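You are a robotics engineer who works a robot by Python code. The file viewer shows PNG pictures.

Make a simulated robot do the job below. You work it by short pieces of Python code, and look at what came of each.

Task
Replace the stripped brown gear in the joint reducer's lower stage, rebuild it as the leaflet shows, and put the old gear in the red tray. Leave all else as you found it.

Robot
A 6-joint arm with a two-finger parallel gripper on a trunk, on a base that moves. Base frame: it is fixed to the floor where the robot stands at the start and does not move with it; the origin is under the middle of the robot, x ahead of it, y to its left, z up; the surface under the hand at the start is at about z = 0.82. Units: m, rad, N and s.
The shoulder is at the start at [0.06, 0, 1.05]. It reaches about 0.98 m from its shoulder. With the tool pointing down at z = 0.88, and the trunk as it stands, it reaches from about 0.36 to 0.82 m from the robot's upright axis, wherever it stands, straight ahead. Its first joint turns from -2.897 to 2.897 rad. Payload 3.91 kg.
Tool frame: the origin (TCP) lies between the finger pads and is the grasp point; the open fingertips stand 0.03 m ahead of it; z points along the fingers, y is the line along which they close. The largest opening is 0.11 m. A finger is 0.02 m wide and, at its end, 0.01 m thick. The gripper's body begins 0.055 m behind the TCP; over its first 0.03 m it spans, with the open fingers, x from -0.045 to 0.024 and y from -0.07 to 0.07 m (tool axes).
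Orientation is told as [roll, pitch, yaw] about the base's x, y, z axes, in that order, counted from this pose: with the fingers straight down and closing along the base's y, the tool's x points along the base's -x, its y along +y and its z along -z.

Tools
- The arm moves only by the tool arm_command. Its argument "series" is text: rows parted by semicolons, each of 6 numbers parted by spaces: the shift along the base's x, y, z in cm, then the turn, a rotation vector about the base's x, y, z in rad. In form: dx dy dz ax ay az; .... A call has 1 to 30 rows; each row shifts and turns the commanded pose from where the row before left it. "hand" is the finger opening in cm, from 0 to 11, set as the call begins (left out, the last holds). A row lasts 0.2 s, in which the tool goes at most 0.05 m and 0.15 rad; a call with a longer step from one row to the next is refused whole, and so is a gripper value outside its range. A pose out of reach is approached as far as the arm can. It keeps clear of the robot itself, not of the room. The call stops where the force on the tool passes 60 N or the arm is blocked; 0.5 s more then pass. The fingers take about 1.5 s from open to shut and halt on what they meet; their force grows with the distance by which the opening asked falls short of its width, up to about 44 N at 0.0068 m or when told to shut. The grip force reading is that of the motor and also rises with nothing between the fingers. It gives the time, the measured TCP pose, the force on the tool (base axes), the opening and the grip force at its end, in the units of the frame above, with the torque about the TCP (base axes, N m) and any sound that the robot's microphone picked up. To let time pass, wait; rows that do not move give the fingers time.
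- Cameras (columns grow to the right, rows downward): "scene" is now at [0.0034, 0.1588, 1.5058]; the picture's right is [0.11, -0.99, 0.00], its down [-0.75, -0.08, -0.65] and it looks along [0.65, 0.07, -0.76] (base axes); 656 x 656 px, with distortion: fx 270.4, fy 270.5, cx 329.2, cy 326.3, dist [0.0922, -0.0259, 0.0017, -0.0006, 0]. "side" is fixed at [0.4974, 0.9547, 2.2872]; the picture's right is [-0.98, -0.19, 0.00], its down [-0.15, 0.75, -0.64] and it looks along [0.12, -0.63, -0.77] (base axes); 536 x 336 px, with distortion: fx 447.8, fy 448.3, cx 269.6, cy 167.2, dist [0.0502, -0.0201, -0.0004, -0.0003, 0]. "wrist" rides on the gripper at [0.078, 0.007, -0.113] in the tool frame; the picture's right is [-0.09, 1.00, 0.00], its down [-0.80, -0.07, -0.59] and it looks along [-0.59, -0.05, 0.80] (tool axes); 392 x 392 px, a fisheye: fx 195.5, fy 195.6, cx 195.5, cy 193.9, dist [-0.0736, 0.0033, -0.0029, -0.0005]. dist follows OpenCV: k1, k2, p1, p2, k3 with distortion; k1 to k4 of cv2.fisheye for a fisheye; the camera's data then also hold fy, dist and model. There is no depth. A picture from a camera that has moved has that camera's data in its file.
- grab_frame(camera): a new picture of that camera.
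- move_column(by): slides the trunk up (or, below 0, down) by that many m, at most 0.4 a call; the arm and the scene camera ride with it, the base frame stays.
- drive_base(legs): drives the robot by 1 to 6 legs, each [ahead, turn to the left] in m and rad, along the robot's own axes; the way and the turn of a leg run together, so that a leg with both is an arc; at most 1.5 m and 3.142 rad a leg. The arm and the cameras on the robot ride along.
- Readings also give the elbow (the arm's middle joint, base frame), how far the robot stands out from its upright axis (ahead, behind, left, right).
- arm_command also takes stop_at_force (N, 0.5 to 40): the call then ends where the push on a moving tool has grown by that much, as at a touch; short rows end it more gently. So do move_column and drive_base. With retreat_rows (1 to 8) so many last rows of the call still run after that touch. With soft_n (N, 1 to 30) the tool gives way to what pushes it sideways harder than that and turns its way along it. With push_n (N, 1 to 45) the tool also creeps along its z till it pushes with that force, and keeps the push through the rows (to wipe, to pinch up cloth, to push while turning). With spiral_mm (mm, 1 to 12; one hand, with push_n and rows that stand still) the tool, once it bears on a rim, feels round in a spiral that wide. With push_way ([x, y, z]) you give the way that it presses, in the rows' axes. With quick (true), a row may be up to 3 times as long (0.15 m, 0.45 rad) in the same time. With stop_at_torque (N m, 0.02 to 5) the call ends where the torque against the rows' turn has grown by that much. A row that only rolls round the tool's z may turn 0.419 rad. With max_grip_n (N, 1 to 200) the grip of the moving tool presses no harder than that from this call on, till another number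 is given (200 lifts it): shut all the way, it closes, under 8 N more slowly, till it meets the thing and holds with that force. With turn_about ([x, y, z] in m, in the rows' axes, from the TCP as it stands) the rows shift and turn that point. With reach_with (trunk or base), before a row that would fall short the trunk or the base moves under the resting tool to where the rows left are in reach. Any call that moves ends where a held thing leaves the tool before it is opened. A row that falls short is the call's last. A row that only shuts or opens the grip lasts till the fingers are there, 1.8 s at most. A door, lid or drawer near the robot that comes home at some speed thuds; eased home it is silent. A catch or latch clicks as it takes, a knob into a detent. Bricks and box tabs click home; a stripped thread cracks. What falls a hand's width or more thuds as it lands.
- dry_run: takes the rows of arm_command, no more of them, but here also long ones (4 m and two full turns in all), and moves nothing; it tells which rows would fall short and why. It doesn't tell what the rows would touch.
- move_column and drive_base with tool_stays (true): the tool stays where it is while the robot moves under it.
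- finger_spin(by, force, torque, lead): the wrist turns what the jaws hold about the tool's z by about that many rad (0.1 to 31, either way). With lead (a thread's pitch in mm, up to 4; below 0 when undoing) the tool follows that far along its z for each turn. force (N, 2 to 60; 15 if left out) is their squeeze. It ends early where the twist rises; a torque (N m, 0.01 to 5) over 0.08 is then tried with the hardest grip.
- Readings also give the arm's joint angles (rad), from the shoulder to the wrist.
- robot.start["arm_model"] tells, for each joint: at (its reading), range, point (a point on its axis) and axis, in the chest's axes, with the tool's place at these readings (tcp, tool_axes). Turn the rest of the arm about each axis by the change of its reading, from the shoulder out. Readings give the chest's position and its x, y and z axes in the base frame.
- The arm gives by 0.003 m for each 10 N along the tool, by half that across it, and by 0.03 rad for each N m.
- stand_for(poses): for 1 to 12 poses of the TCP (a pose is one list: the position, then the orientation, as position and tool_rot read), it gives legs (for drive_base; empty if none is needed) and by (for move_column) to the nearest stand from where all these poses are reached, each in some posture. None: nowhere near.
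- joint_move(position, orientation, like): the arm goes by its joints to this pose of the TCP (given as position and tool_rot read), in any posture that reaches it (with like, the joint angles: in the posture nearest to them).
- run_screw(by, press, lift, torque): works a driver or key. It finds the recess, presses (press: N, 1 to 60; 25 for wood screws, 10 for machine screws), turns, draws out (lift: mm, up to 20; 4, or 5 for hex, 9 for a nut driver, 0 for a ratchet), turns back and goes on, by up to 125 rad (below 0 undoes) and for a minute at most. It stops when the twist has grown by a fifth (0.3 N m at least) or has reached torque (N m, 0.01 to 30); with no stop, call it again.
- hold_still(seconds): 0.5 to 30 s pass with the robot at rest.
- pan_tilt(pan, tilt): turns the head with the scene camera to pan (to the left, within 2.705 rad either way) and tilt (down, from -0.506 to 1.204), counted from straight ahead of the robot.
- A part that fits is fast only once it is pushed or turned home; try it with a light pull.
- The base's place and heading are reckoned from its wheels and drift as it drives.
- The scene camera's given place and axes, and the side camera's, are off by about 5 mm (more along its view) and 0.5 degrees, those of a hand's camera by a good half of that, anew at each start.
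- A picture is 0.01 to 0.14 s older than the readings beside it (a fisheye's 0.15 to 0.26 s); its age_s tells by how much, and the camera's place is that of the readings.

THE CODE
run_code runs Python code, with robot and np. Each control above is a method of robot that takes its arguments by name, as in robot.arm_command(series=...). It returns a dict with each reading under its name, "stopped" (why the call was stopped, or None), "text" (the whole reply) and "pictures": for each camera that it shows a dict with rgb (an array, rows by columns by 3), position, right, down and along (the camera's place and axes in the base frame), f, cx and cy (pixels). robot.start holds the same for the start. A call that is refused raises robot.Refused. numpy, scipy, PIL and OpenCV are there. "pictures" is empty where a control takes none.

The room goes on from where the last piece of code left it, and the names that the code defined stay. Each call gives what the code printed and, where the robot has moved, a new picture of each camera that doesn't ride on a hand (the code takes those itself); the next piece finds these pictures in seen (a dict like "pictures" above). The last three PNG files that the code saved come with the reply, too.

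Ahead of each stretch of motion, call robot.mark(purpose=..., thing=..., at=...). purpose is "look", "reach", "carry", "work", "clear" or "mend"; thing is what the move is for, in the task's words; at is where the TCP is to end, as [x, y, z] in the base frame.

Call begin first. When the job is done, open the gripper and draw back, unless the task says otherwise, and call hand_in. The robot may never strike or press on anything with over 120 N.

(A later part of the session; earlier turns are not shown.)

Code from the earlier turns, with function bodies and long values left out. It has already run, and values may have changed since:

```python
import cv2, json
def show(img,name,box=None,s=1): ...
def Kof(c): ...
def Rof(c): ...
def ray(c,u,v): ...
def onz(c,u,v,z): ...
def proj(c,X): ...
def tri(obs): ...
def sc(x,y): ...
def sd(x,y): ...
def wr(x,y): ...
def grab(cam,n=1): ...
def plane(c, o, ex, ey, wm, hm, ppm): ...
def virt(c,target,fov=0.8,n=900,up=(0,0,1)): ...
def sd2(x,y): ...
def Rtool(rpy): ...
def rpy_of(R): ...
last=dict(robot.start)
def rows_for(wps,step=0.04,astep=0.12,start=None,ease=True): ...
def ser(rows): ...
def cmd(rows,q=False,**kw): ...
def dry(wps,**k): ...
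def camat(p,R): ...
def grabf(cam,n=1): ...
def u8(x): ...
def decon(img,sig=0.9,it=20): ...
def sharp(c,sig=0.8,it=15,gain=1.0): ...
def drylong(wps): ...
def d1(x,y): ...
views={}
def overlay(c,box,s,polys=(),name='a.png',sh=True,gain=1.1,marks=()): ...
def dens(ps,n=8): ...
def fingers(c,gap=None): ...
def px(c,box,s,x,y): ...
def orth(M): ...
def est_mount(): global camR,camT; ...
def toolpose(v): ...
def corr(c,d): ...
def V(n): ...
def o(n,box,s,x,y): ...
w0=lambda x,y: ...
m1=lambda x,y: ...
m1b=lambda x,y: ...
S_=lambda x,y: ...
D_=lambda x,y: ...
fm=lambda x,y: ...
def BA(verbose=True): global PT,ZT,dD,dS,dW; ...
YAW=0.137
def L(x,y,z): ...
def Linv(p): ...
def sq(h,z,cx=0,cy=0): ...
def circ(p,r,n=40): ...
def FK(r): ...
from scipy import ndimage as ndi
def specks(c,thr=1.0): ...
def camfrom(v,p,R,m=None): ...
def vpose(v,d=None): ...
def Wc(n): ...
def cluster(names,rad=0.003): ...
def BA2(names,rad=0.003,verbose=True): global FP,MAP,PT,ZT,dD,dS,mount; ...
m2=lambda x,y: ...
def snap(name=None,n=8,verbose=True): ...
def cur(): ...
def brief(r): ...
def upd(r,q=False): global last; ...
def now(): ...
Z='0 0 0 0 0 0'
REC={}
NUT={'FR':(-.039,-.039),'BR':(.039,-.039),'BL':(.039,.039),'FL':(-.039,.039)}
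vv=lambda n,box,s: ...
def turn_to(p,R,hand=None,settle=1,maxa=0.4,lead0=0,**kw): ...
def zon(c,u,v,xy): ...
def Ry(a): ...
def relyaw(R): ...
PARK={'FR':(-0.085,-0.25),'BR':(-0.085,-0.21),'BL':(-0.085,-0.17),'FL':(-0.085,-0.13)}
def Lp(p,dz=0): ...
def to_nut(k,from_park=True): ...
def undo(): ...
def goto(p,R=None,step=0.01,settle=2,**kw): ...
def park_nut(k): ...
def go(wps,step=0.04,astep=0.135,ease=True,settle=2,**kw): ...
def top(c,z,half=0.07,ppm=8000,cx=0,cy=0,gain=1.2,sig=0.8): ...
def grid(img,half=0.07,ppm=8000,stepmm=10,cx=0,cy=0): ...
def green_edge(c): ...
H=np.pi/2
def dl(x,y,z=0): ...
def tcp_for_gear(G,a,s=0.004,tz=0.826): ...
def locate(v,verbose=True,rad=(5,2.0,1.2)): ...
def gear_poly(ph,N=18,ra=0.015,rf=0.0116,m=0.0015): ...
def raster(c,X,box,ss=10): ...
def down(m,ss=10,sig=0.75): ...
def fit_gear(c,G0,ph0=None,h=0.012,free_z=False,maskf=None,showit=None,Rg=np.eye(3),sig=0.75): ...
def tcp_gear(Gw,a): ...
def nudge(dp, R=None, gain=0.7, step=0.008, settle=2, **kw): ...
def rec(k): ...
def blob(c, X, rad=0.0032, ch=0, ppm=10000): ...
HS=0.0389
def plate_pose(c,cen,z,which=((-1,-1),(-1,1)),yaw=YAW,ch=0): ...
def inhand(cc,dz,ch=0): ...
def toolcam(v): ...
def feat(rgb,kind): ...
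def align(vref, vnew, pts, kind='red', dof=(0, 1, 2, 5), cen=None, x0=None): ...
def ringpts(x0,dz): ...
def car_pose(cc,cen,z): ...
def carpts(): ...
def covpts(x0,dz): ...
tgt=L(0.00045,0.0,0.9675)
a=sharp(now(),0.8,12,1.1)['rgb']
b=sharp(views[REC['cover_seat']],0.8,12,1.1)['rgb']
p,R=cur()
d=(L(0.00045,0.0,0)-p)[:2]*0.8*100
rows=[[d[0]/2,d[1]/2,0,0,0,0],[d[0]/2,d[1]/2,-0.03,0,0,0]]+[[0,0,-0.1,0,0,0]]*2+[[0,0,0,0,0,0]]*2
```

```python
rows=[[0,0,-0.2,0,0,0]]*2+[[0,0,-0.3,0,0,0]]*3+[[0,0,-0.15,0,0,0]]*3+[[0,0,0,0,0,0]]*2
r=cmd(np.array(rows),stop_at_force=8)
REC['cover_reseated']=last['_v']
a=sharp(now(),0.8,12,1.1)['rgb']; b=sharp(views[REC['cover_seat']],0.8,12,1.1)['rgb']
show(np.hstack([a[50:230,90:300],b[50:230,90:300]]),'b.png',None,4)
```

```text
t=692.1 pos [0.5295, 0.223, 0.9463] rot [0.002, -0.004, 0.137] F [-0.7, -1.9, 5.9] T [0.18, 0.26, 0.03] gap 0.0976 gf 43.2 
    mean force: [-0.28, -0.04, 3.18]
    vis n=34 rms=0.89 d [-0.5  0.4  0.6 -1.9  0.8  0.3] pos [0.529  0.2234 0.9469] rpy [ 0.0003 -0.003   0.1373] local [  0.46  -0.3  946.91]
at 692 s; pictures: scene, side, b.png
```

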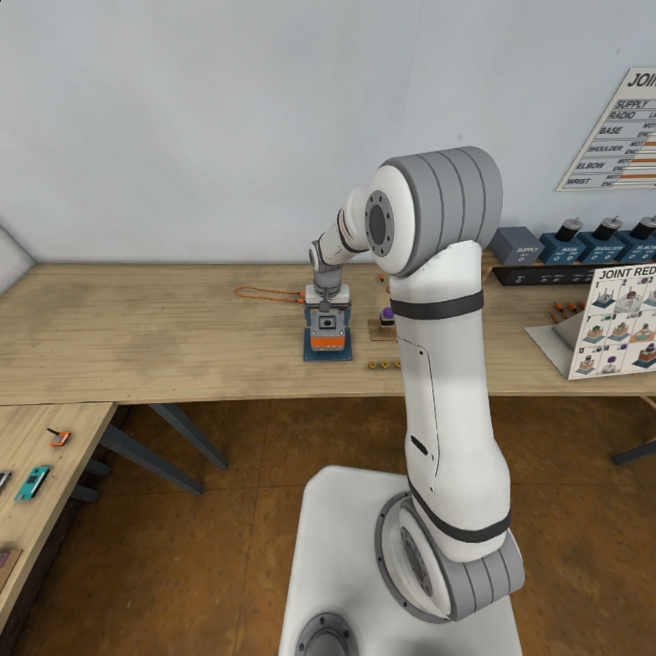

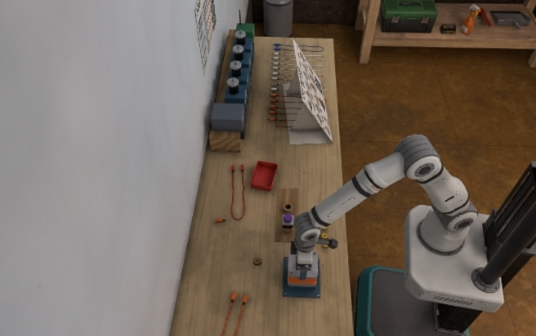

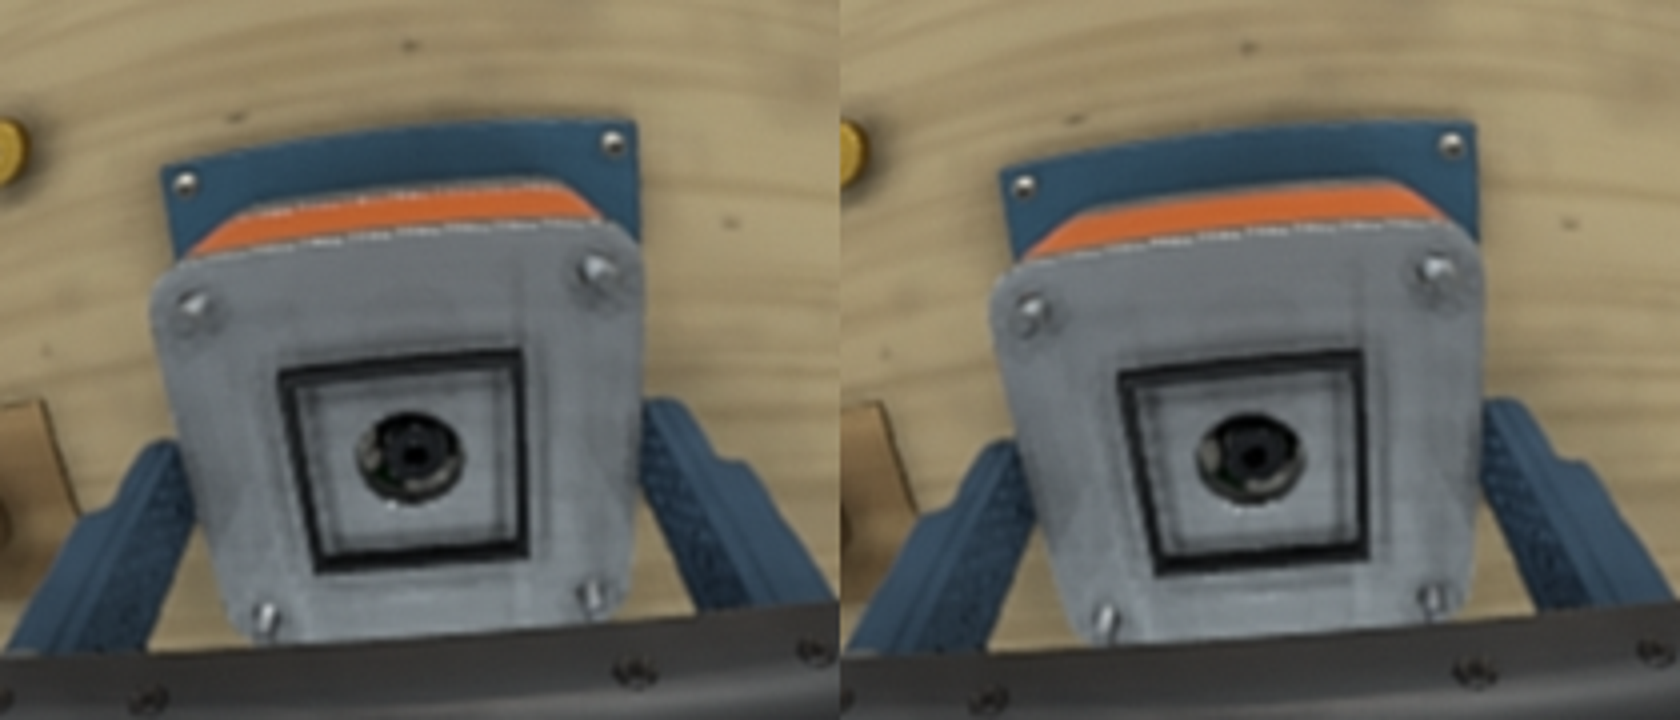

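```python
print(HS,NUT,PARK)
for i in range(6,47):
    v=views['v%d'%i]; p,R=vpose(v)
    ex=[l for l in v['r']['text'].split('\n') if not any(l.startswith(k) for k in ('time_s','position','tool_rot','ft_force','wrist_torque','finger_gap','finger_force','elbow','trunk travel','robot x','stands out','chest','head pan','joint angles','joints allow','mean force'))]
    print(i,np.round(Linv(p)*1000,1),'yaw %.2f'%relyaw(R),'gap %.1f'%(v['gap']*1000),'gf',v['r']['finger_force'],'F',v['r']['ft_force'],' | '.join(ex)[:230])
print(last['text'])
```

```text
0.0389 {'FR': (-0.039, -0.039), 'BR': (0.039, -0.039), 'BL': (0.039, 0.039), 'FL': (-0.039, 0.039)} {'FR': (-0.085, -0.25), 'BR': (-0.085, -0.21), 'BL': (-0.085, -0.17), 'FL': (-0.085, -0.13)}
6 [  56.2 -190.2  898.3] yaw 0.01 gap 53.9 gf 0.1 F [0.1, -0.1, 0.2] 
7 [-39.  -39.4 978.1] yaw -0.00 gap 53.9 gf 0.1 F [1.3, 0.7, 0.0] 
8 [-36.5 -39.9 960.6] yaw -0.00 gap 35.9 gf 0.0 F [-0.2, -0.2, -0.1] 
9 [-36.1 -39.4 952.3] yaw -0.00 gap 35.9 gf 0.1 F [1.0, 0.1, 1.1] stopped in row 5: the force on the tool changed by as much as was asked; the commanded pose now lies on the row's line, as far along as the tool got
10 [-40.6 -39.5 956.7] yaw 0.01 gap 35.9 gf 0.0 F [0.1, 0.0, 0.2] 
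11 [-39.9 -39.6 956.2] yaw 0.00 gap 23.6 gf 43.4 F [-0.5, 3.3, 0.3] 
12 [-39.5 -40.9 956.4] yaw 0.79 gap 23.6 gf 43.5 F [3.1, 0.7, 0.1] 
13 [-39.6 -39.3 956.3] yaw 0.79 gap 23.6 gf 43.5 F [3.1, 0.7, 0.1] 
14 [-38.8 -40.1 956.4] yaw 1.54 gap 23.6 gf 43.6 F [1.9, -0.1, 1.5] 
15 [-38.8 -39.8 956.2] yaw 1.55 gap 32.5 gf 0.0 F [1.2, 0.2, 0.3] 
16 [-40.1 -37.4 958.7] yaw 0.01 gap 32.5 gf 0.2 F [-0.1, -0.2, 1.0] 
17 [-39.2 -38.8 958.3] yaw 0.01 gap 37.9 gf 0.1 F [0.3, 0.6, 0.4] fingers rolled: -6.283 | strokes: 4
18 [-38.9 -38.7 961.4] yaw 2.81 gap 37.8 gf 0.1 F [-0.5, -0.4, -0.4] fingers rolled: -15.359 | strokes: 6
19 [-38.1 -39.3 967.3] yaw 2.81 gap 23.4 gf 17.3 F [-0.2, -0.7, -0.6] fingers rolled: -3.142 | strokes: 2 | stopped: it has come off its thread and is still held
20 [ -85.7 -249.4  866.2] yaw 1.57 gap 22.9 gf 41.0 F [-0.9, -0.8, -1.0] 
21 [ -85.4 -249.7  856.6] yaw 1.57 gap 22.9 gf 40.9 F [0.2, -1.1, 0.6] stopped in row 5: the force on the tool changed by as much as was asked; the commanded pose now lies on the row's line, as far along as the tool got
22 [ -86.9 -249.3  856.5] yaw 1.57 gap 36.8 gf 0.1 F [-0.7, 0.2, 0.2] 
23 [ 39.3 -40.3 971.1] yaw 0.00 gap 36.8 gf 0.0 F [-0.2, 0.6, 1.1] 
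24 [ 38.3 -39.2 961.3] yaw 0.00 gap 36.8 gf 0.1 F [-0.1, 0.6, 0.0] 
25 [ 39.1 -39.8 961. ] yaw 2.81 gap 38.2 gf 0.2 F [-0.1, 0.7, -0.5] fingers rolled: -15.376 | strokes: 7
26 [ 38.6 -38.6 968.9] yaw 2.80 gap 24.1 gf 21.8 F [0.2, 0.0, -0.3] fingers rolled: -12.566 | strokes: 5 | stopped: it has come off its thread and is still held
27 [ -83.7 -209.2  862.7] yaw 1.57 gap 23.5 gf 42.3 F [0.7, 0.2, -0.5] 
28 [ -83.7 -208.9  857.7] yaw 1.57 gap 23.5 gf 42.6 F [0.5, 0.0, 1.5] stopped in row 4: the force on the tool changed by as much as was asked; the commanded pose now lies on the row's line, as far along as the tool got
29 [ -84.8 -208.7  857.3] yaw 1.57 gap 37.0 gf 0.0 F [0.1, -0.6, -0.1] 
30 [ 38.5  37.4 972.4] yaw 0.01 gap 37.0 gf 0.1 F [-0.3, 0.7, 0.2] 
31 [ 38.   38.7 958. ] yaw 0.00 gap 37.0 gf 0.0 F [-0.1, 0.5, 0.2] 
32 [ 38.8  39.1 960.4] yaw 2.97 gap 37.7 gf 0.1 F [0.3, 0.4, -0.2] fingers rolled: -15.533 | strokes: 6
33 [ 38.5  39.6 967.6] yaw 2.97 gap 23.7 gf 25.5 F [0.4, 0.0, 0.3] fingers rolled: -12.566 | strokes: 5 | stopped: it has come off its thread and is still held
34 [ -85.1 -169.3  867.5] yaw 1.58 gap 23.7 gf 43.5 F [-0.3, 0.4, -0.5] 
35 [ -85.5 -169.3  857.2] yaw 1.57 gap 23.7 gf 43.0 F [1.1, 0.1, 2.3] stopped in row 4: the force on the tool changed by as much as was asked; the commanded pose now lies on the row's line, as far along as the tool got
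36 [ -85.8 -168.9  856.5] yaw 1.57 gap 36.7 gf 0.0 F [1.5, -0.3, -0.1] 
37 [-37.9  34.9 974.2] yaw 0.03 gap 36.7 gf 0.0 F [0.2, 0.2, 0.6] 
38 [-39.5  42.4 955.9] yaw -0.03 gap 36.7 gf 0.0 F [-0.3, -0.2, -0.4] 
39 [-39.6  39.4 957.5] yaw -0.00 gap 36.7 gf 0.0 F [-0.3, 0.0, 0.3] 
40 [-38.8  38.4 961.1] yaw 2.97 gap 37.8 gf 0.0 F [0.7, -0.3, -0.5] fingers rolled: -15.551 | strokes: 7
41 [-38.8  39.6 968.5] yaw 2.99 gap 24.2 gf 25.6 F [-0.7, 0.5, -1.0] fingers rolled: -12.566 | strokes: 5 | stopped: it has come off its thread and is still held
42 [ -87.8 -130.1  863.4] yaw 1.57 gap 23.9 gf 43.4 F [-0.3, 0.4, -0.6] 
43 [ -87.1 -130.   857.7] yaw 1.57 gap 23.9 gf 43.1 F [-0.4, 0.1, 1.6] stopped in row 4: the force on the tool changed by as much as was asked; the commanded pose now lies on the row's line, as far along as the tool got
44 [ -87.3 -130.6  857. ] yaw 1.57 gap 36.8 gf 0.0 F [0.3, 0.5, 0.7] 
45 [ -0.5   0.8 975.9] yaw -0.00 gap 110.1 gf 0.1 F [-0.8, -0.4, 1.2] 
46 [  0.4  -0.  947.1] yaw -0.00 gap 110.1 gf 0.0 F [0.1, 0.5, -0.4] 
time_s: 692.1
position: [0.5295, 0.223, 0.9463]
tool_rot: [0.002, -0.004, 0.137]
ft_force: [-0.7, -1.9, 5.9]
mean force: [-0.28, -0.04, 3.18]
wrist_torque: [0.18, 0.26, 0.03]
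finger_gap: 0.0976
finger_force: 43.2
joint angles: [-0.445, 0.504, 0.0, 1.836, 0.0, 0.798, 0.307]
elbow: [0.2653, 0.0949, 1.3807]
joints allow a turn about the tool's z of: [2.618, -3.316]
trunk travel left (down, up): [-0.475, 0.135]
robot x, y, heading: [-0.0035, 0.0018, 0.002]
stands out: [0.586, 0.26, 0.288, 0.263]
chest position: [-0.0001, 0.0005, 1.0496]
chest axes: [[1.0, 0.0, 0.0001], [0.0, 1.0, 0.0], [-0.0001, 0.0, 1.0]]
head pan, tilt: [0.11, 0.857]
at 692 s; pictures: none, as the robot has not moved
```

```python
p,R=cur()
robot.mark(purpose='clear',thing='cover',at=L(0,0,0.975).tolist())
r=cmd('0 0 0.12 0 0 0;'+Z+';'+Z,hand=11)
REC['cover_released']=last['_v']
r=cmd('0 0 1.0 0 0 0; 0 0 1.5 0 0 0',q=True)
print(last['position'])
views[last['_v']]['d']=np.zeros(6)
pn,Rn=rec('nut_FL')
robot.mark(purpose='reach',thing='thumb nut on the bench',at=L(-0.0875,-0.1303,0.856).tolist())
p,R=cur()
r=go([(L(-0.015,-0.02,0.99),Ry(0.25)),(L(-0.06,-0.09,0.985),Ry(1.05)),(L(-0.0865,-0.129,0.93),Ry(H)),(L(-0.0873,-0.1303,0.878),Ry(H))],step=0.035,hand=3.7)
ims=[sharp(views[k],0.8,12,1.0)['rgb'][90:230,130:260] for k in ['v41','v42','v44',last['_v']]]
show(np.hstack(ims),'b.png',None,3.5)
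```

```text
t=692.8 pos [0.5285, 0.2233, 0.9455] rot [0.002, -0.004, 0.137] F [-0.1, 0.4, 0.1] T [0.0, -0.01, -0.03] gap 0.1101 gf 0.1 
    mean force: [0.26, -0.03, -0.04]
    vis n=31 rms=0.78 d [-0.7 -0.1 -0.1 -1.4  0.4  1.4] pos [0.5278 0.2232 0.9454] rpy [ 0.0007 -0.0034  0.1384] local [ -0.71  -0.34 945.42]
[0.5267, 0.2226, 0.971]
t=697.2 pos [0.4617, 0.0824, 0.8765] rot [0.002, 0.003, 1.709] F [-0.3, -0.7, 0.5] T [0.02, -0.02, 0.06] gap 0.0365 gf 0.0 
    mean force: [0.2, 0.47, -0.47]
    vis n=7 rms=0.50 d [ 0.2  0.2 -0.2 -0.1 -0.1  2.9] pos [0.4619 0.0826 0.8763] rpy [0.0019 0.0031 1.7119] local [ -85.21 -130.59  876.32]
at 697 s; pictures: scene, side, b.png
```

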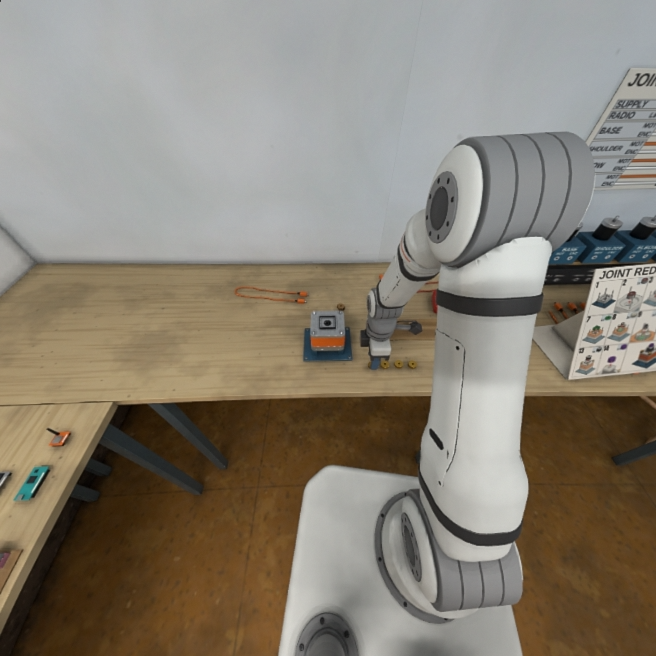

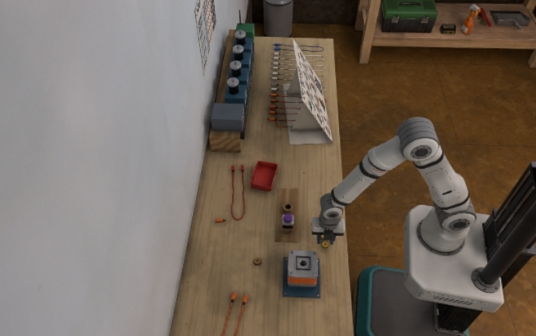

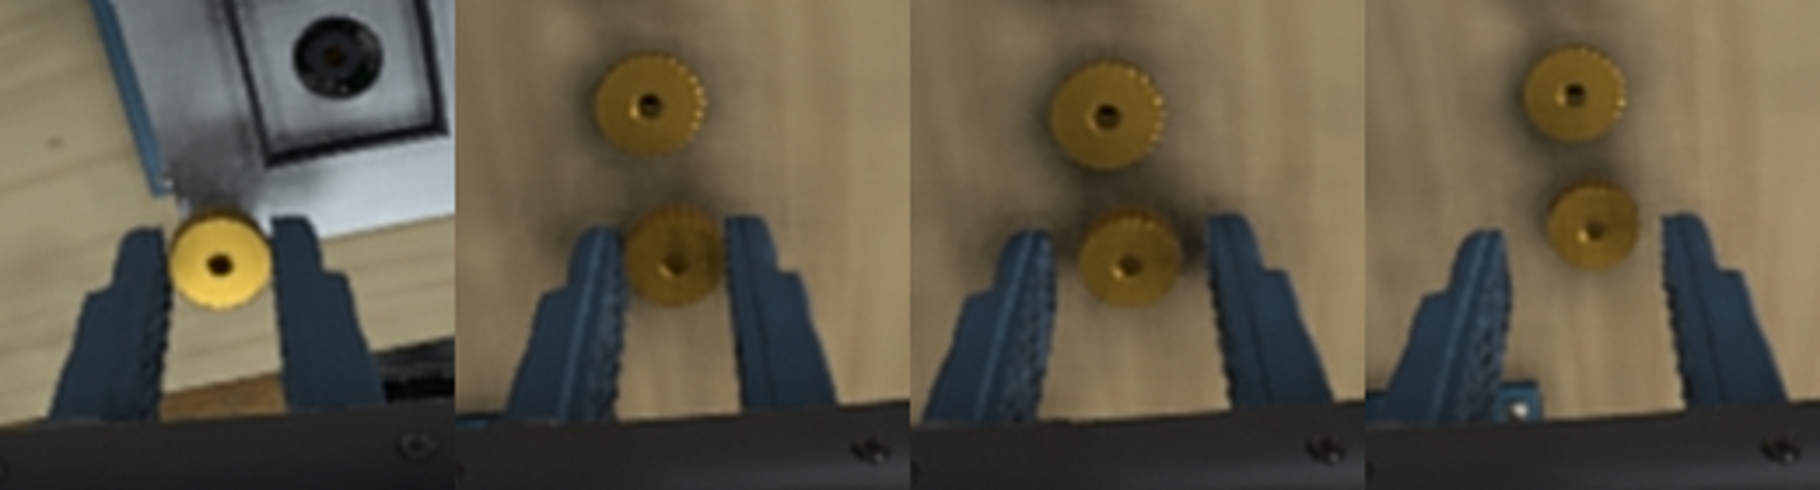

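```python
def nutfeat(rgb):
    rgb=cv2.GaussianBlur(rgb.astype(np.float32),(0,0),0.5)+4
    return np.log(rgb[...,0])-np.log(rgb[...,2])
def nutfit(c,X,ax=np.array([0,0,1.0]),rad=0.0123,h=0.008,free_r=True,viz=None):
    # X: guess of the middle of the nut's top face; ax: its upward axis. Fits the outline of the knurled disc.
    F=nutfeat(c['rgb']); ax=np.array(ax,float); e1=np.cross(ax,[0,1,0]); e1/=np.linalg.norm(e1); e2=np.cross(ax,e1)
    t=np.linspace(0,2*np.pi,72,endpoint=False); U=np.outer(np.cos(t),e1)+np.outer(np.sin(t),e2)
    cam=np.array(c['position']) if 'position' in c else None
    def pts(x,dr):
        cen=X+x[0]*1e-3*e1+x[1]*1e-3*e2; P=cen+U*(x[2]*1e-3+dr)
        facing=np.einsum('ij,ij->i',cam-P,U)>0
        return P-np.outer(facing,ax)*h
    def sc(x):
        a=proj(c,pts(x,-0.0006)); b=proj(c,pts(x,0.0006))
        e=ndi.map_coordinates(F,[a[:,1],a[:,0]],order=3)-ndi.map_coordinates(F,[b[:,1],b[:,0]],order=3)
        return -np.sum(np.sign(e)*np.abs(e)**0.8)
    from scipy.optimize import minimize
    Fs=F
    def sc1(x):
        a=proj(c,pts(x,-0.0009)); b=proj(c,pts(x,0.0009))
        e=ndi.map_coordinates(F,[a[:,1],a[:,0]],order=1)-ndi.map_coordinates(F,[b[:,1],b[:,0]],order=1)
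        return -np.sum(np.sign(e)*np.abs(e)**0.8)
    best=min(([a,b,rad*1e3] for a in np.arange(-5,5.1,0.5) for b in np.arange(-5,5.1,0.5)),key=sc1)
    s=minimize(sc1,best,method='Nelder-Mead',options=dict(initial_simplex=np.array(best)+np.vstack([np.zeros(3),np.eye(3)*0.3]),xatol=0.01))
    x=s.x; cen=X+x[0]*1e-3*e1+x[1]*1e-3*e2
    if viz:
        q=proj(c,cen[None])[0]; box=(int(q[0])-35,int(q[1])-35,int(q[0])+35,int(q[1])+35)
        P=pts(x,0); overlay(c,box,10,[(np.vstack([P,P[:1]]),'red'),(cen+U*0.0025,'cyan')],viz,gain=1.4)
    return cen,x[2]*1e-3
def nut_inhand(v,dz=0.0255,viz=None):
    c=Wc(v); p,R=vpose(views[v])
    cen,rad=nutfit(c,p+R[:,2]*dz,-R[:,2],viz=viz)
    return R.T@(cen-p),rad
print(now().keys())
cen,rad=nutfit(now(),L(-0.087,-0.130,0.8315),viz='a.png'); print(Linv(cen)*1000,rad)
X,rr=blob(now(),cen,rad=0.0025); print(Linv(X)*1000,rr)
for k in ['v19','v26','v33','v41','v20','v27','v34','v42','v43','v44']:
    print(k,*[np.round(np.array(x)*1000,2) for x in nut_inhand(k,viz='b.png' if k=='v41' else None)])
```

```text
dict_keys(['rgb', 'f', 'fy', 'cx', 'cy', 'dist', 'model', 'position', 'right', 'down', 'along', 'tcp', 'R', 'gap'])
[ -87.3277 -130.8268  831.5   ] 0.011495082424445595
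[ -87.9764 -130.3395  831.5   ] 0.0023591567354473574
v19 [-2.39  0.28 25.5 ] 12.27
v26 [-1.12 -0.71 25.5 ] 12.08
v33 [-1.75 -0.78 25.5 ] 11.83
v41 [-0.85 -0.37 25.5 ] 12.09
v20 [-0.99 -0.07 25.5 ] 11.61
v27 [ 0.12  0.22 25.5 ] 11.56
v34 [-0.94 -0.01 25.5 ] 11.59
v42 [ 0.48 -0.   25.5 ] 11.63
v43 [ 0.37  0.06 25.5 ] 11.73
v44 [ 0.08 -0.04 25.5 ] 11.59
at 697 s; pictures: a.png, b.png
```

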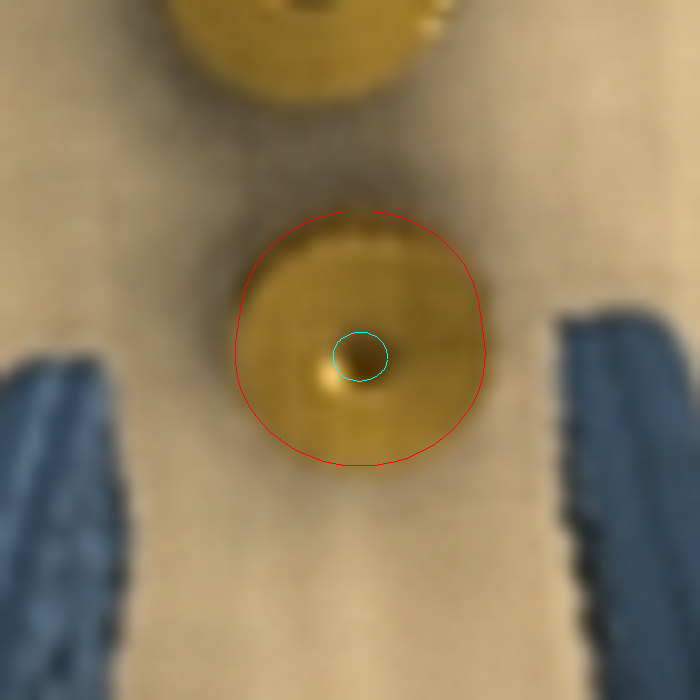

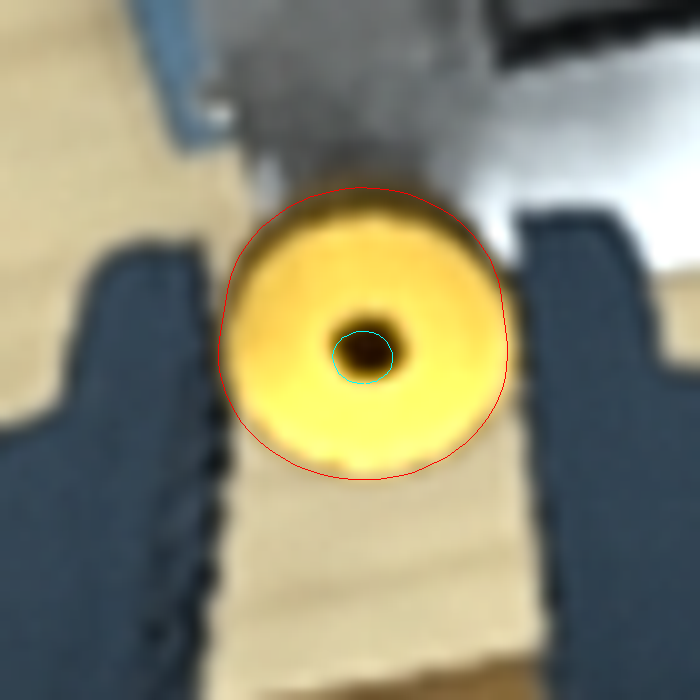

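```python
p,R=cur()
tgt=L(-0.0873,-0.1310,0.8565)
r=nudge(tgt-p,Ry(H),gain=0.8,step=0.01)
p,R=cur()
cen,rad=nutfit(now(),L(-0.087,-0.130,0.8315),viz='a.png'); print(Linv(cen)*1000,rad,R.T@(cen-p)*1000)
```

```text
t=698.0 pos [0.4603, 0.0818, 0.857] rot [0.002, 0.003, 1.707] F [0.1, -0.1, 0.0] T [0.02, 0.02, -0.01] gap 0.0365 gf 0.0 
    mean force: [0.16, 0.04, -0.45]
    vis n=5 rms=0.43 d [-0.3  0.6  1.   0.2 -0.5  2.6] pos [0.46   0.0824 0.858 ] rpy [0.0015 0.0029 1.7096] local [ -87.08 -130.52  858.05]
[ -87.3785 -130.7762  831.5   ] 0.011610000718250423 [ 0.1803  0.2567 26.548 ]
at 698 s; pictures: scene, side, a.png
```

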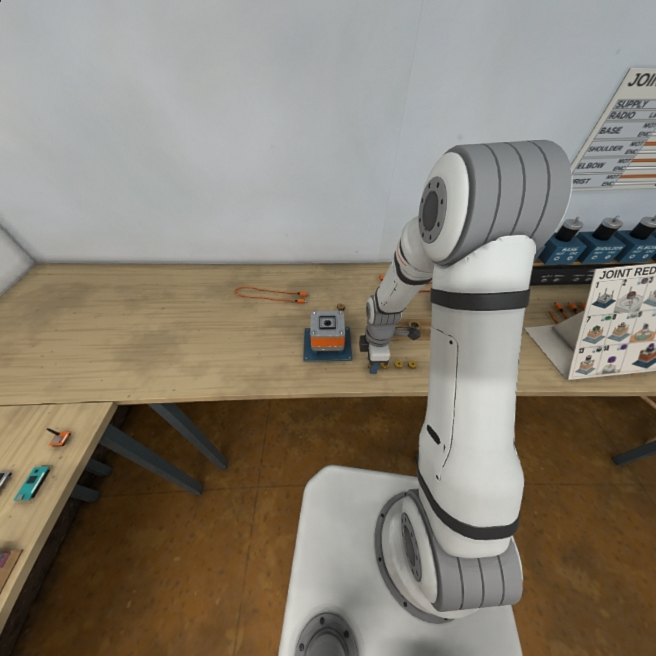

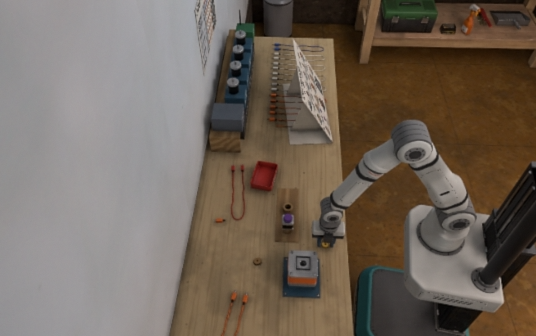

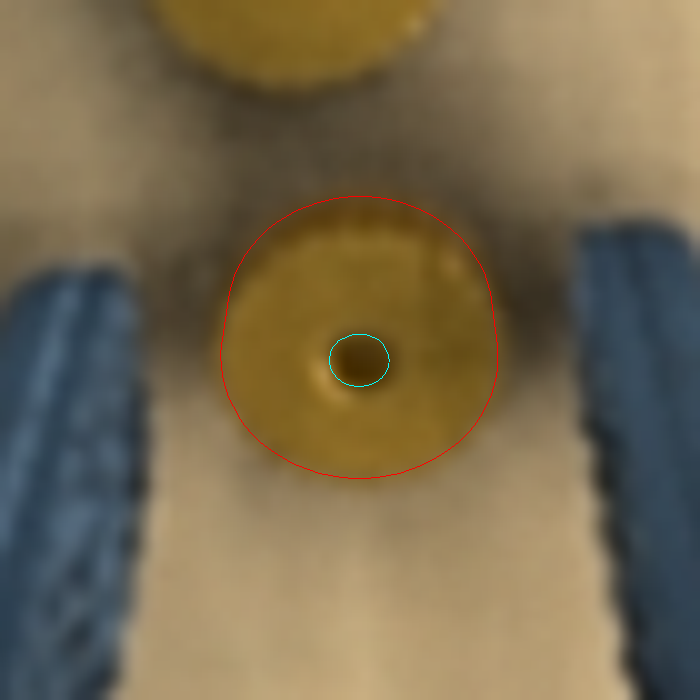

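```python
r=cmd('0 0 -0.15 0 0 0;'+Z+';'+Z+';'+Z,hand=0)
p,R=cur()
dz=p[2]-0.8315
print(dz,*[np.round(np.array(x)*1000,2) for x in nut_inhand(last['_v'],dz,viz='a.png')])
REC['nutA_grip']=last['_v']
```

```text
t=698.9 pos [0.459, 0.0822, 0.8559] rot [0.002, 0.005, 1.699] F [-1.1, -0.9, 0.0] T [-0.04, -0.04, -0.05] gap 0.0239 gf 43.6 
    mean force: [-0.73, 0.01, 0.59]
    vis n=7 rms=0.96 d [ 0.8  0.4  0.5  0.1 -0.1  2.9] pos [0.4598 0.0826 0.8564] rpy [0.0019 0.005  1.7019] local [ -87.32 -130.32  856.38]
0.02487750370903108 [ 0.3   0.09 24.88] 11.59
at 699 s; pictures: scene, side, a.png
```

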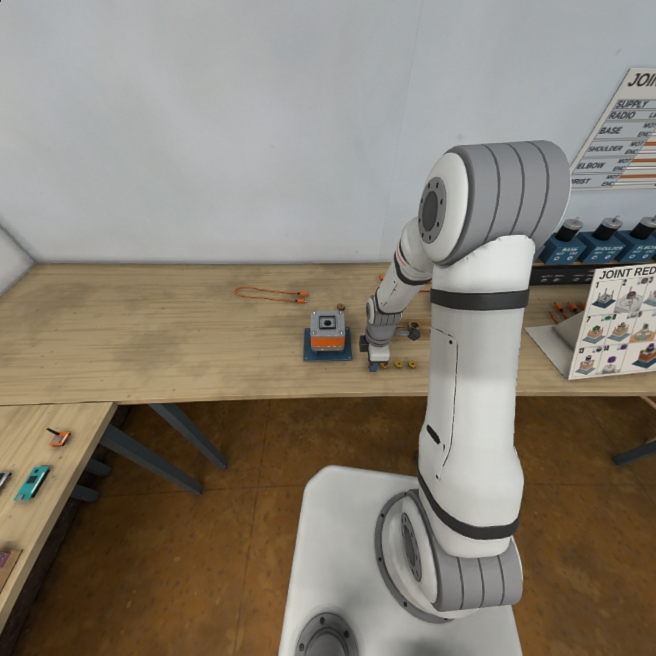

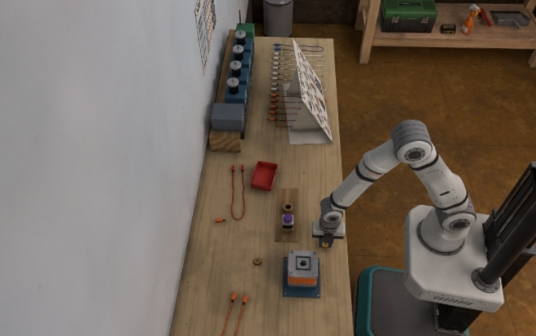

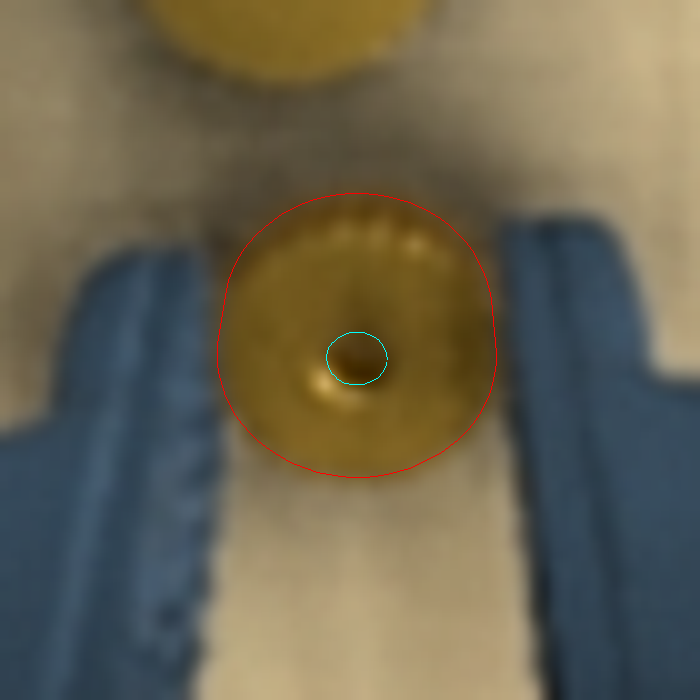

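```python
SC=np.array([-0.0004,0.00035])
STUD={k:SC+np.sign(v)*HS for k,v in NUT.items()}
def carry_nut(k,ih,Rt,zh=0.975):
    x,y=STUD[k]; p,R=cur(); q=Linv(p)
    off=Rt@np.r_[ih[:2],0.037]; off[2]=0
    tgt=L(x,y,zh)-off
    robot.mark(purpose='carry',thing='thumb nut onto its stud',at=(L(x,y,0.963)-off).tolist())
    return go([(p+[0,0,0.035],R),(L(q[0]*0.85+x*0.15,min(q[1]+0.04,-0.108),0.965),Rt),(L(q[0]*0.45+x*0.55,min(-0.075,y-0.03),0.992),Rt),(tgt+(L(0,-0.005,0.015)-L(0,0,0)),Rt),(tgt,Rt)],step=0.035)
p,R=cur()
RtA=Rtool([0.002,0.004,YAW+H])
r=carry_nut('FL',np.array([0.0003,0.0001]),RtA)
dzA=0.0249
print(*[np.round(np.array(x)*1000,2) for x in nut_inhand(last['_v'],dzA,viz='a.png')])
c=now()
overlay(c,(90,60,300,230),5,[(circ(L(*STUD[k],z),0.0025),'red') for k in STUD for z in (0.9215,0.9314)]+[(sq(0.049,0.9215,*SC),'cyan')],'b.png')
```

```text
t=701.4 pos [0.4826, 0.2586, 0.9747] rot [0.0, 0.002, 1.71] F [0.8, 0.3, -0.6] T [0.0, 0.03, 0.01] gap 0.0239 gf 44.1 
    mean force: [0.44, 0.34, -0.95]
    vis n=19 rms=0.96 d [ 2.6 -0.5  0.7 -1.4  1.   1. ] pos [0.4852 0.2581 0.9754] rpy [0.0012 0.0033 1.711 ] local [-38.18  40.13 975.36]
[ 0.1   0.16 24.9 ] 11.16
at 701 s; pictures: scene, side, a.png, b.png
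```

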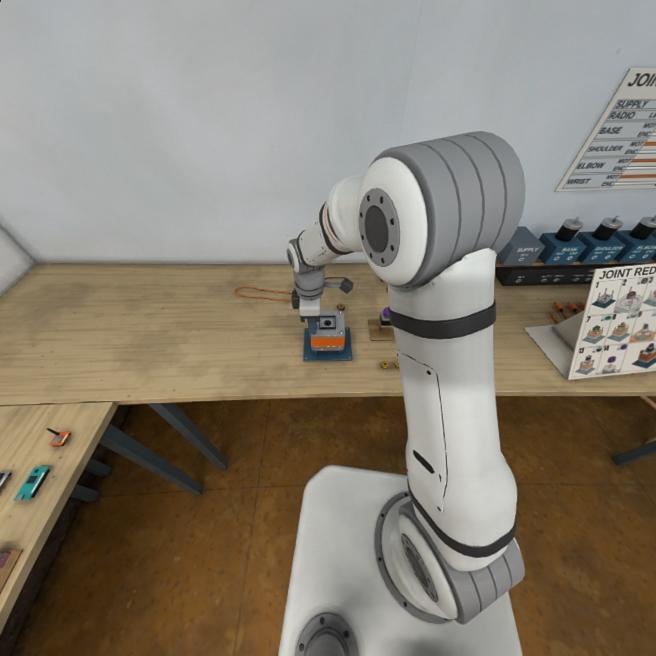

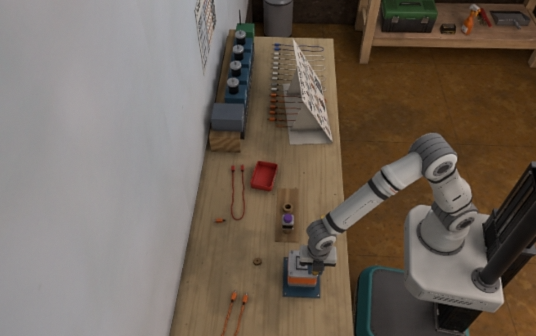

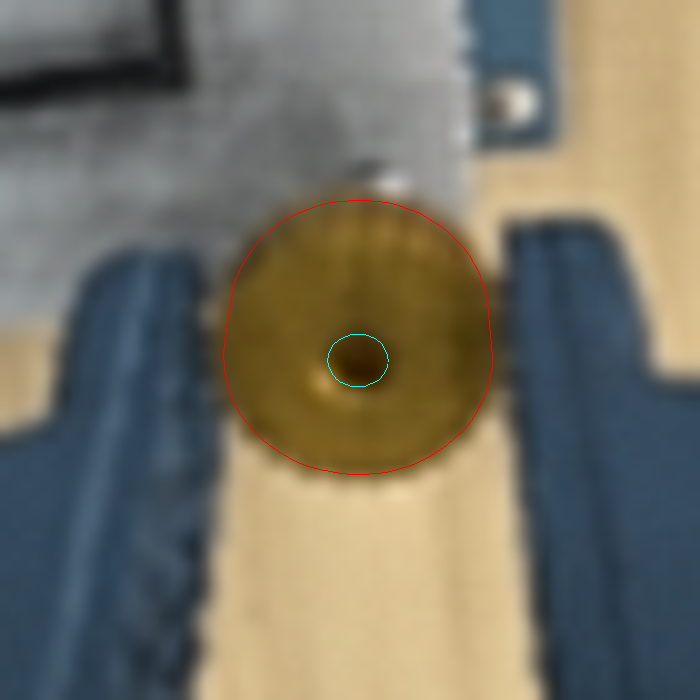

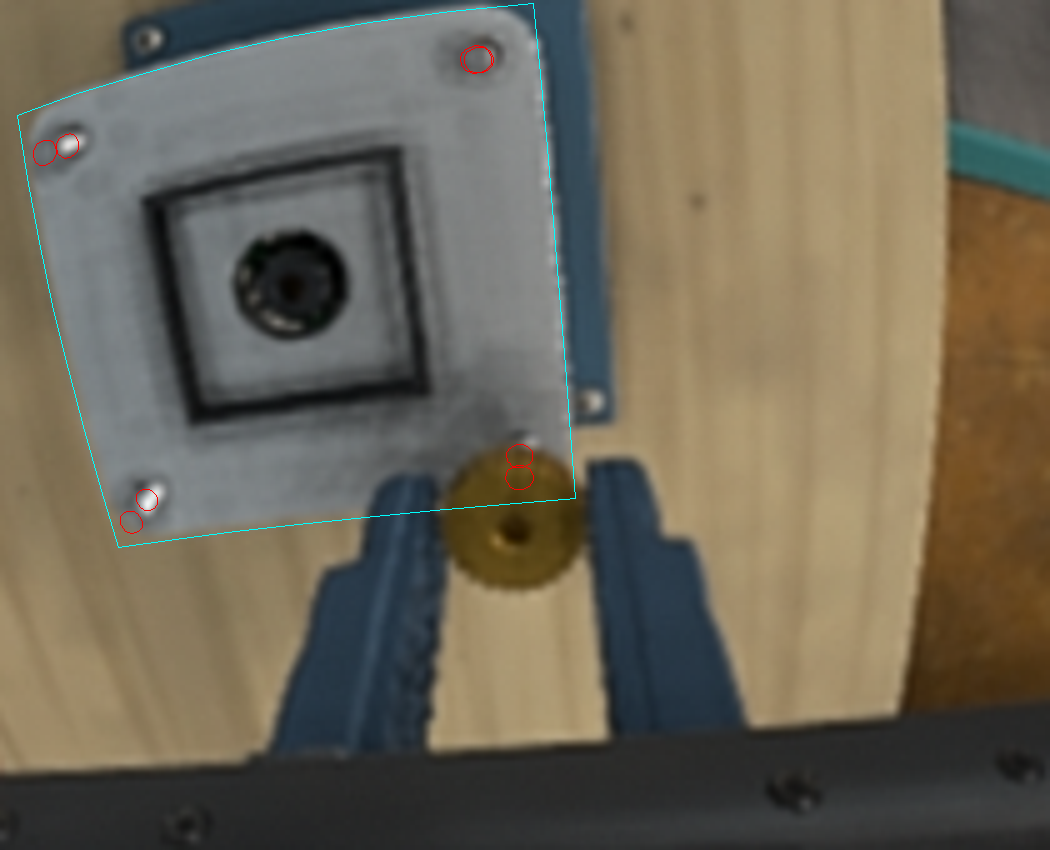

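```python
def nut_err(k,ih):
    p,R=cur(); b=p+R@np.r_[ih[:2],0.037]; e=L(*STUD[k],b[2])-b; print('   nut bottom',np.round(Linv(b)*1000,2),'err local',np.round((STUD[k]-Linv(b)[:2])*1000,2)); return e
ihA=np.array([0.0002,0.00015])
e=nut_err('FL',ihA)
d=e[:2]*0.6*100
rows=[[d[0],d[1],-0.2,0,0,0],[0,0,-0.2,0,0,0]]+[[0,0,-0.15,0,0,0]]*7+[[0]*6]*2
r=cmd(np.array(rows),stop_at_force=4)
e=nut_err('FL',ihA)
```

```text
nut bottom [-38.38  39.81 938.37] err local [-0.92 -0.56]
t=703.8 pos [0.4837, 0.257, 0.962] rot [0.0, 0.004, 1.712] F [0.5, -1.2, 1.0] T [0.03, -0.04, -0.02] gap 0.0239 gf 44.1 STOP:stopped in row 10: the force on the tool changed by as much as was asked; the commanded pose now lies on the row's line, as far along as the tool got
    stopped in row 10: the force on the tool changed by as much as was asked; the commanded pose now lies on the row's line, as far along as the tool got
    vis n=19 rms=0.88 d [ 0.7  0.1  0.8 -0.   0.8 -1.1] pos [0.4844 0.2571 0.9628] rpy [0.0008 0.0039 1.7109] local [-39.07  39.26 962.77]
   nut bottom [-39.25  38.91 925.77] err local [-0.05  0.34]
at 704 s; pictures: scene, side
```

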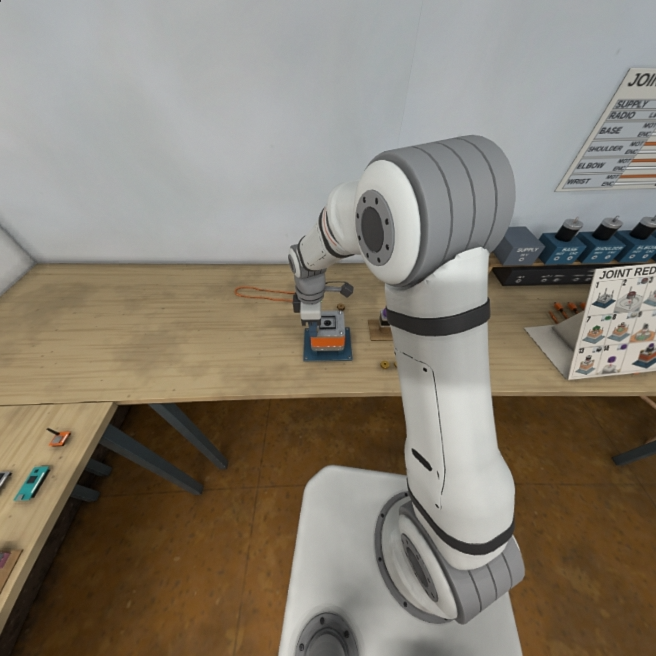

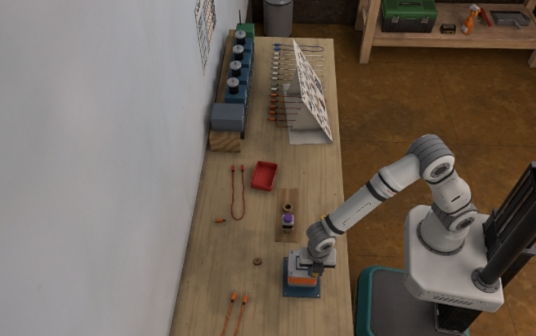

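```python
for k in ['v11','v12','v13','v14','v17','v18']:
    print(k,views[k]['r']['wrist_torque'],views[k]['r']['tool_rot'],views[k]['r']['time_s'])
print(views['v18']['r']['text'])
print(last['text'])
```

```text
v11 [0.02, -0.03, -0.04] [0.001, -0.004, 0.138] 24.6
v12 [0.01, 0.04, -0.01] [-0.002, -0.002, 0.94] 26.0
v13 [0.01, 0.04, -0.01] [-0.002, -0.002, 0.94] 26.0
v14 [0.01, 0.03, -0.08] [-0.001, -0.005, 1.686] 27.0
v17 [0.01, -0.02, -0.01] [-0.002, 0.008, 0.143] 62.6
v18 [-0.01, -0.01, 0.01] [0.009, -0.013, 2.947] 124.1
time_s: 124.1
position: [0.4958, 0.1807, 0.9604]
tool_rot: [0.009, -0.013, 2.947]
ft_force: [-0.5, -0.4, -0.4]
mean force: [-0.26, -0.01, 0.17]
wrist_torque: [-0.01, -0.01, 0.01]
finger_gap: 0.0378
finger_force: 0.1
joint angles: [-0.393, 0.394, 0.0, 1.976, 0.0, 0.789, -2.553]
elbow: [0.235, 0.072, 1.4073]
trunk travel left (down, up): [-0.475, 0.135]
robot x, y, heading: [-0.0035, 0.0018, 0.002]
stands out: [0.598, 0.26, 0.263, 0.263]
chest position: [0.0001, 0.0006, 1.0495]
chest axes: [[1.0, 0.0, -0.0001], [0.0, 1.0, 0.0], [0.0001, 0.0, 1.0]]
head pan, tilt: [0.11, 0.857]
fingers rolled: -15.359
strokes: 6
time_s: 703.8
position: [0.4837, 0.257, 0.962]
tool_rot: [0.0, 0.004, 1.712]
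ft_force: [0.5, -1.2, 1.0]
wrist_torque: [0.03, -0.04, -0.02]
finger_gap: 0.0239
finger_force: 44.1
joint angles: [-0.548, 0.436, 0.0, 1.901, -0.005, 0.806, -1.159]
elbow: [0.2344, 0.106, 1.3972]
joints allow a turn about the tool's z of: [4.189, -1.745]
trunk travel left (down, up): [-0.475, 0.135]
robot x, y, heading: [-0.0035, 0.0018, 0.002]
stands out: [0.543, 0.26, 0.315, 0.263]
chest position: [0.0001, 0.0005, 1.0495]
chest axes: [[1.0, 0.0, -0.0001], [0.0, 1.0, 0.0], [0.0001, 0.0, 1.0]]
head pan, tilt: [0.11, 0.857]
stopped in row 10: the force on the tool changed by as much as was asked; the commanded pose now lies on the row's line, as far along as the tool got
at 704 s; pictures: none, as the robot has not moved
```

```python
robot.mark(purpose='work',thing='screw the thumb nut down',at=L(*STUD['FL'],0.9585).tolist())
r=upd(robot.finger_spin(by=31,force=25,torque=0.3,lead=1.0))
c=now(); show(sharp(c,0.8,12,1.1)['rgb'],'b.png',(90,60,300,230),5)
```

```text
t=765.0 pos [0.4848, 0.2575, 0.9608] rot [0.007, -0.002, -2.132] F [1.4, 0.0, -0.2] T [0.06, -0.02, -0.01] gap 0.0381 gf 0.0 
    mean force: [0.11, -0.26, 0.16] | fingers rolled: 19.548 | strokes: 7
    vis n=14 rms=0.74 d [-0.5  0.3 -0.8 -0.3  0.8 -0.4] pos [0.4843 0.2578 0.96  ] rpy [ 0.0065 -0.0027 -2.1324] local [-39.13  39.89 959.99]
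at 765 s; pictures: scene, side, b.png
```

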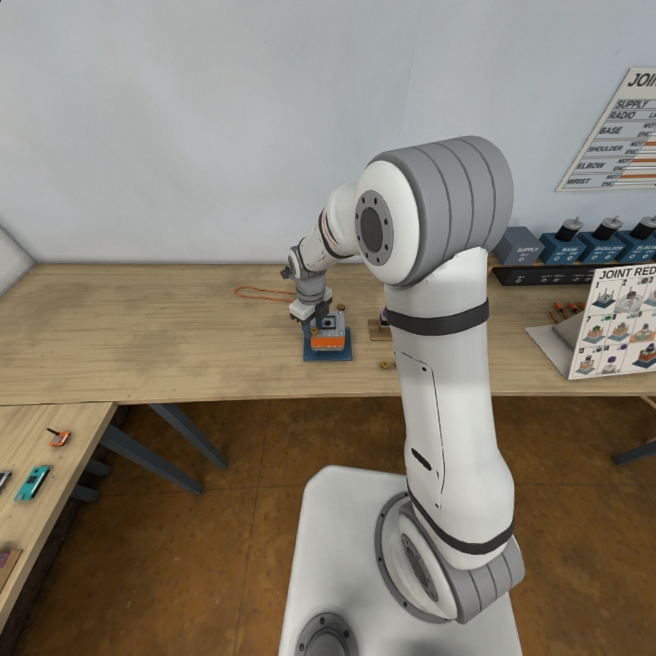

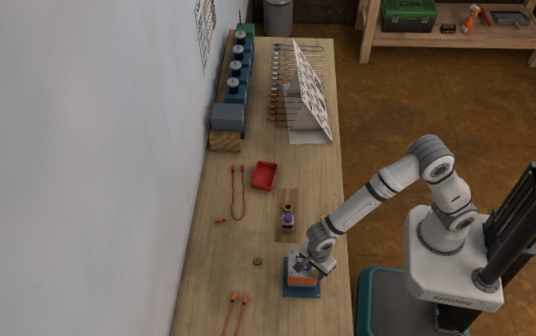

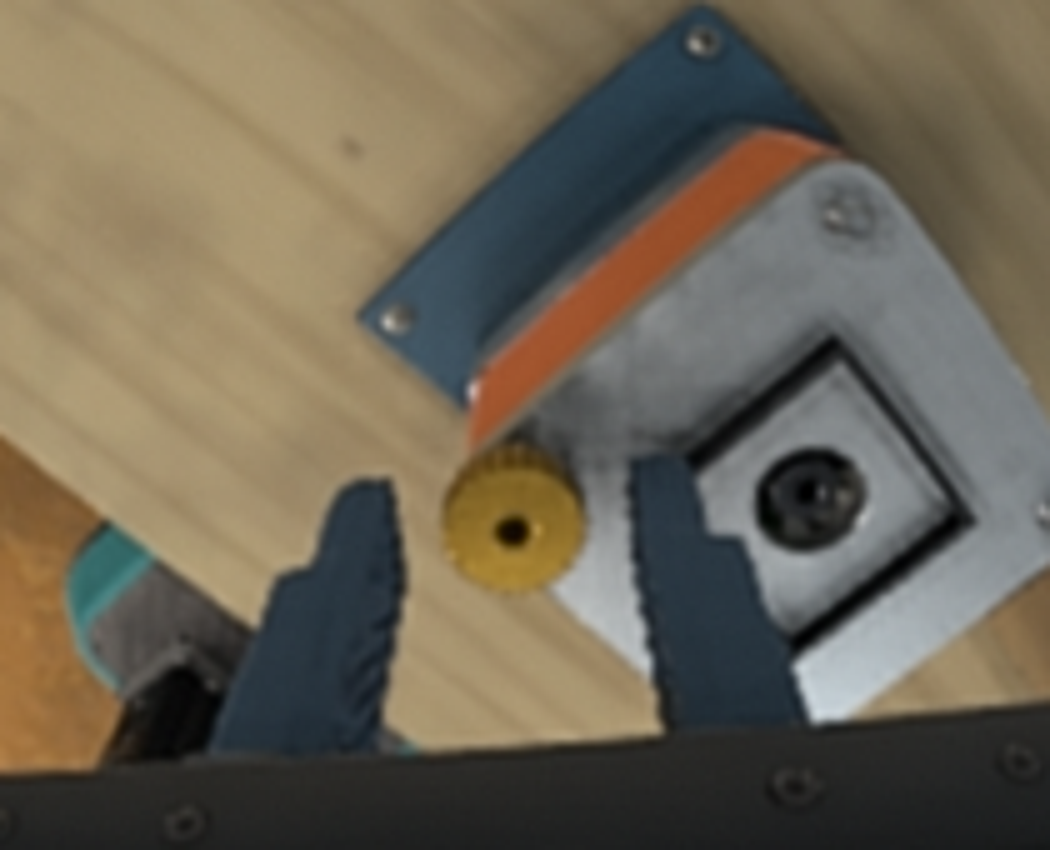

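```python
def nut_top(c,k,z0=0.9335):
    X,rr=blob(c,L(*STUD[k],z0),rad=0.0025); o=np.array(c['position']); u=X-o; s=L(*STUD[k],z0)
    t=np.dot((s-o)[:2],u[:2])/np.dot(u[:2],u[:2]); P=o+u*t
    return round(P[2]*1000,2), np.round(np.linalg.norm((P-s)[:2])*1000,2)
print('now',nut_top(now(),'FL'))
for v,k in [('v39','FL'),('v38','FL'),('v31','BL'),('v24','BR'),('v10','FR'),('v40','FL'),('v32','BL')]: print(v,k,nut_top(Wc(v),k))
r=upd(robot.finger_spin(by=15,force=25,torque=0.3,lead=1.0))
print('now',nut_top(now(),'FL'))
c=now(); show(sharp(c,0.8,12,1.1)['rgb'],'b.png',(90,60,300,230),5)
```

```text
now (np.float64(934.62), np.float64(0.22))
v39 FL (np.float64(934.14), np.float64(0.22))
v38 FL (np.float64(934.12), np.float64(0.25))
v31 BL (np.float64(934.27), np.float64(0.06))
v24 BR (np.float64(934.02), np.float64(0.32))
v10 FR (np.float64(934.12), np.float64(0.3))
v40 FL (np.float64(936.21), np.float64(0.58))
v32 BL (np.float64(936.5), np.float64(0.34))
t=808.0 pos [0.4839, 0.2574, 0.9584] rot [-0.002, 0.005, 0.449] F [0.1, -0.4, 0.0] T [0.02, 0.01, -0.02] gap 0.0375 gf 0.1 STOP:the twist at the wrist rose to the torque asked for
    mean force: [-0.05, -0.27, 0.21] | fingers rolled: 6.336 | strokes: 5 | stopped: the twist at the wrist rose to the torque asked for
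    vis n=25 rms=0.80 d [ 0.8 -0.1  0.4  0.6  1.6 -0.7] pos [0.4847 0.2573 0.9588] rpy [-0.0007  0.0062  0.4483] local [-38.79  39.35 958.82]
now (np.float64(934.23), np.float64(0.21))
at 808 s; pictures: scene, side, b.png
```

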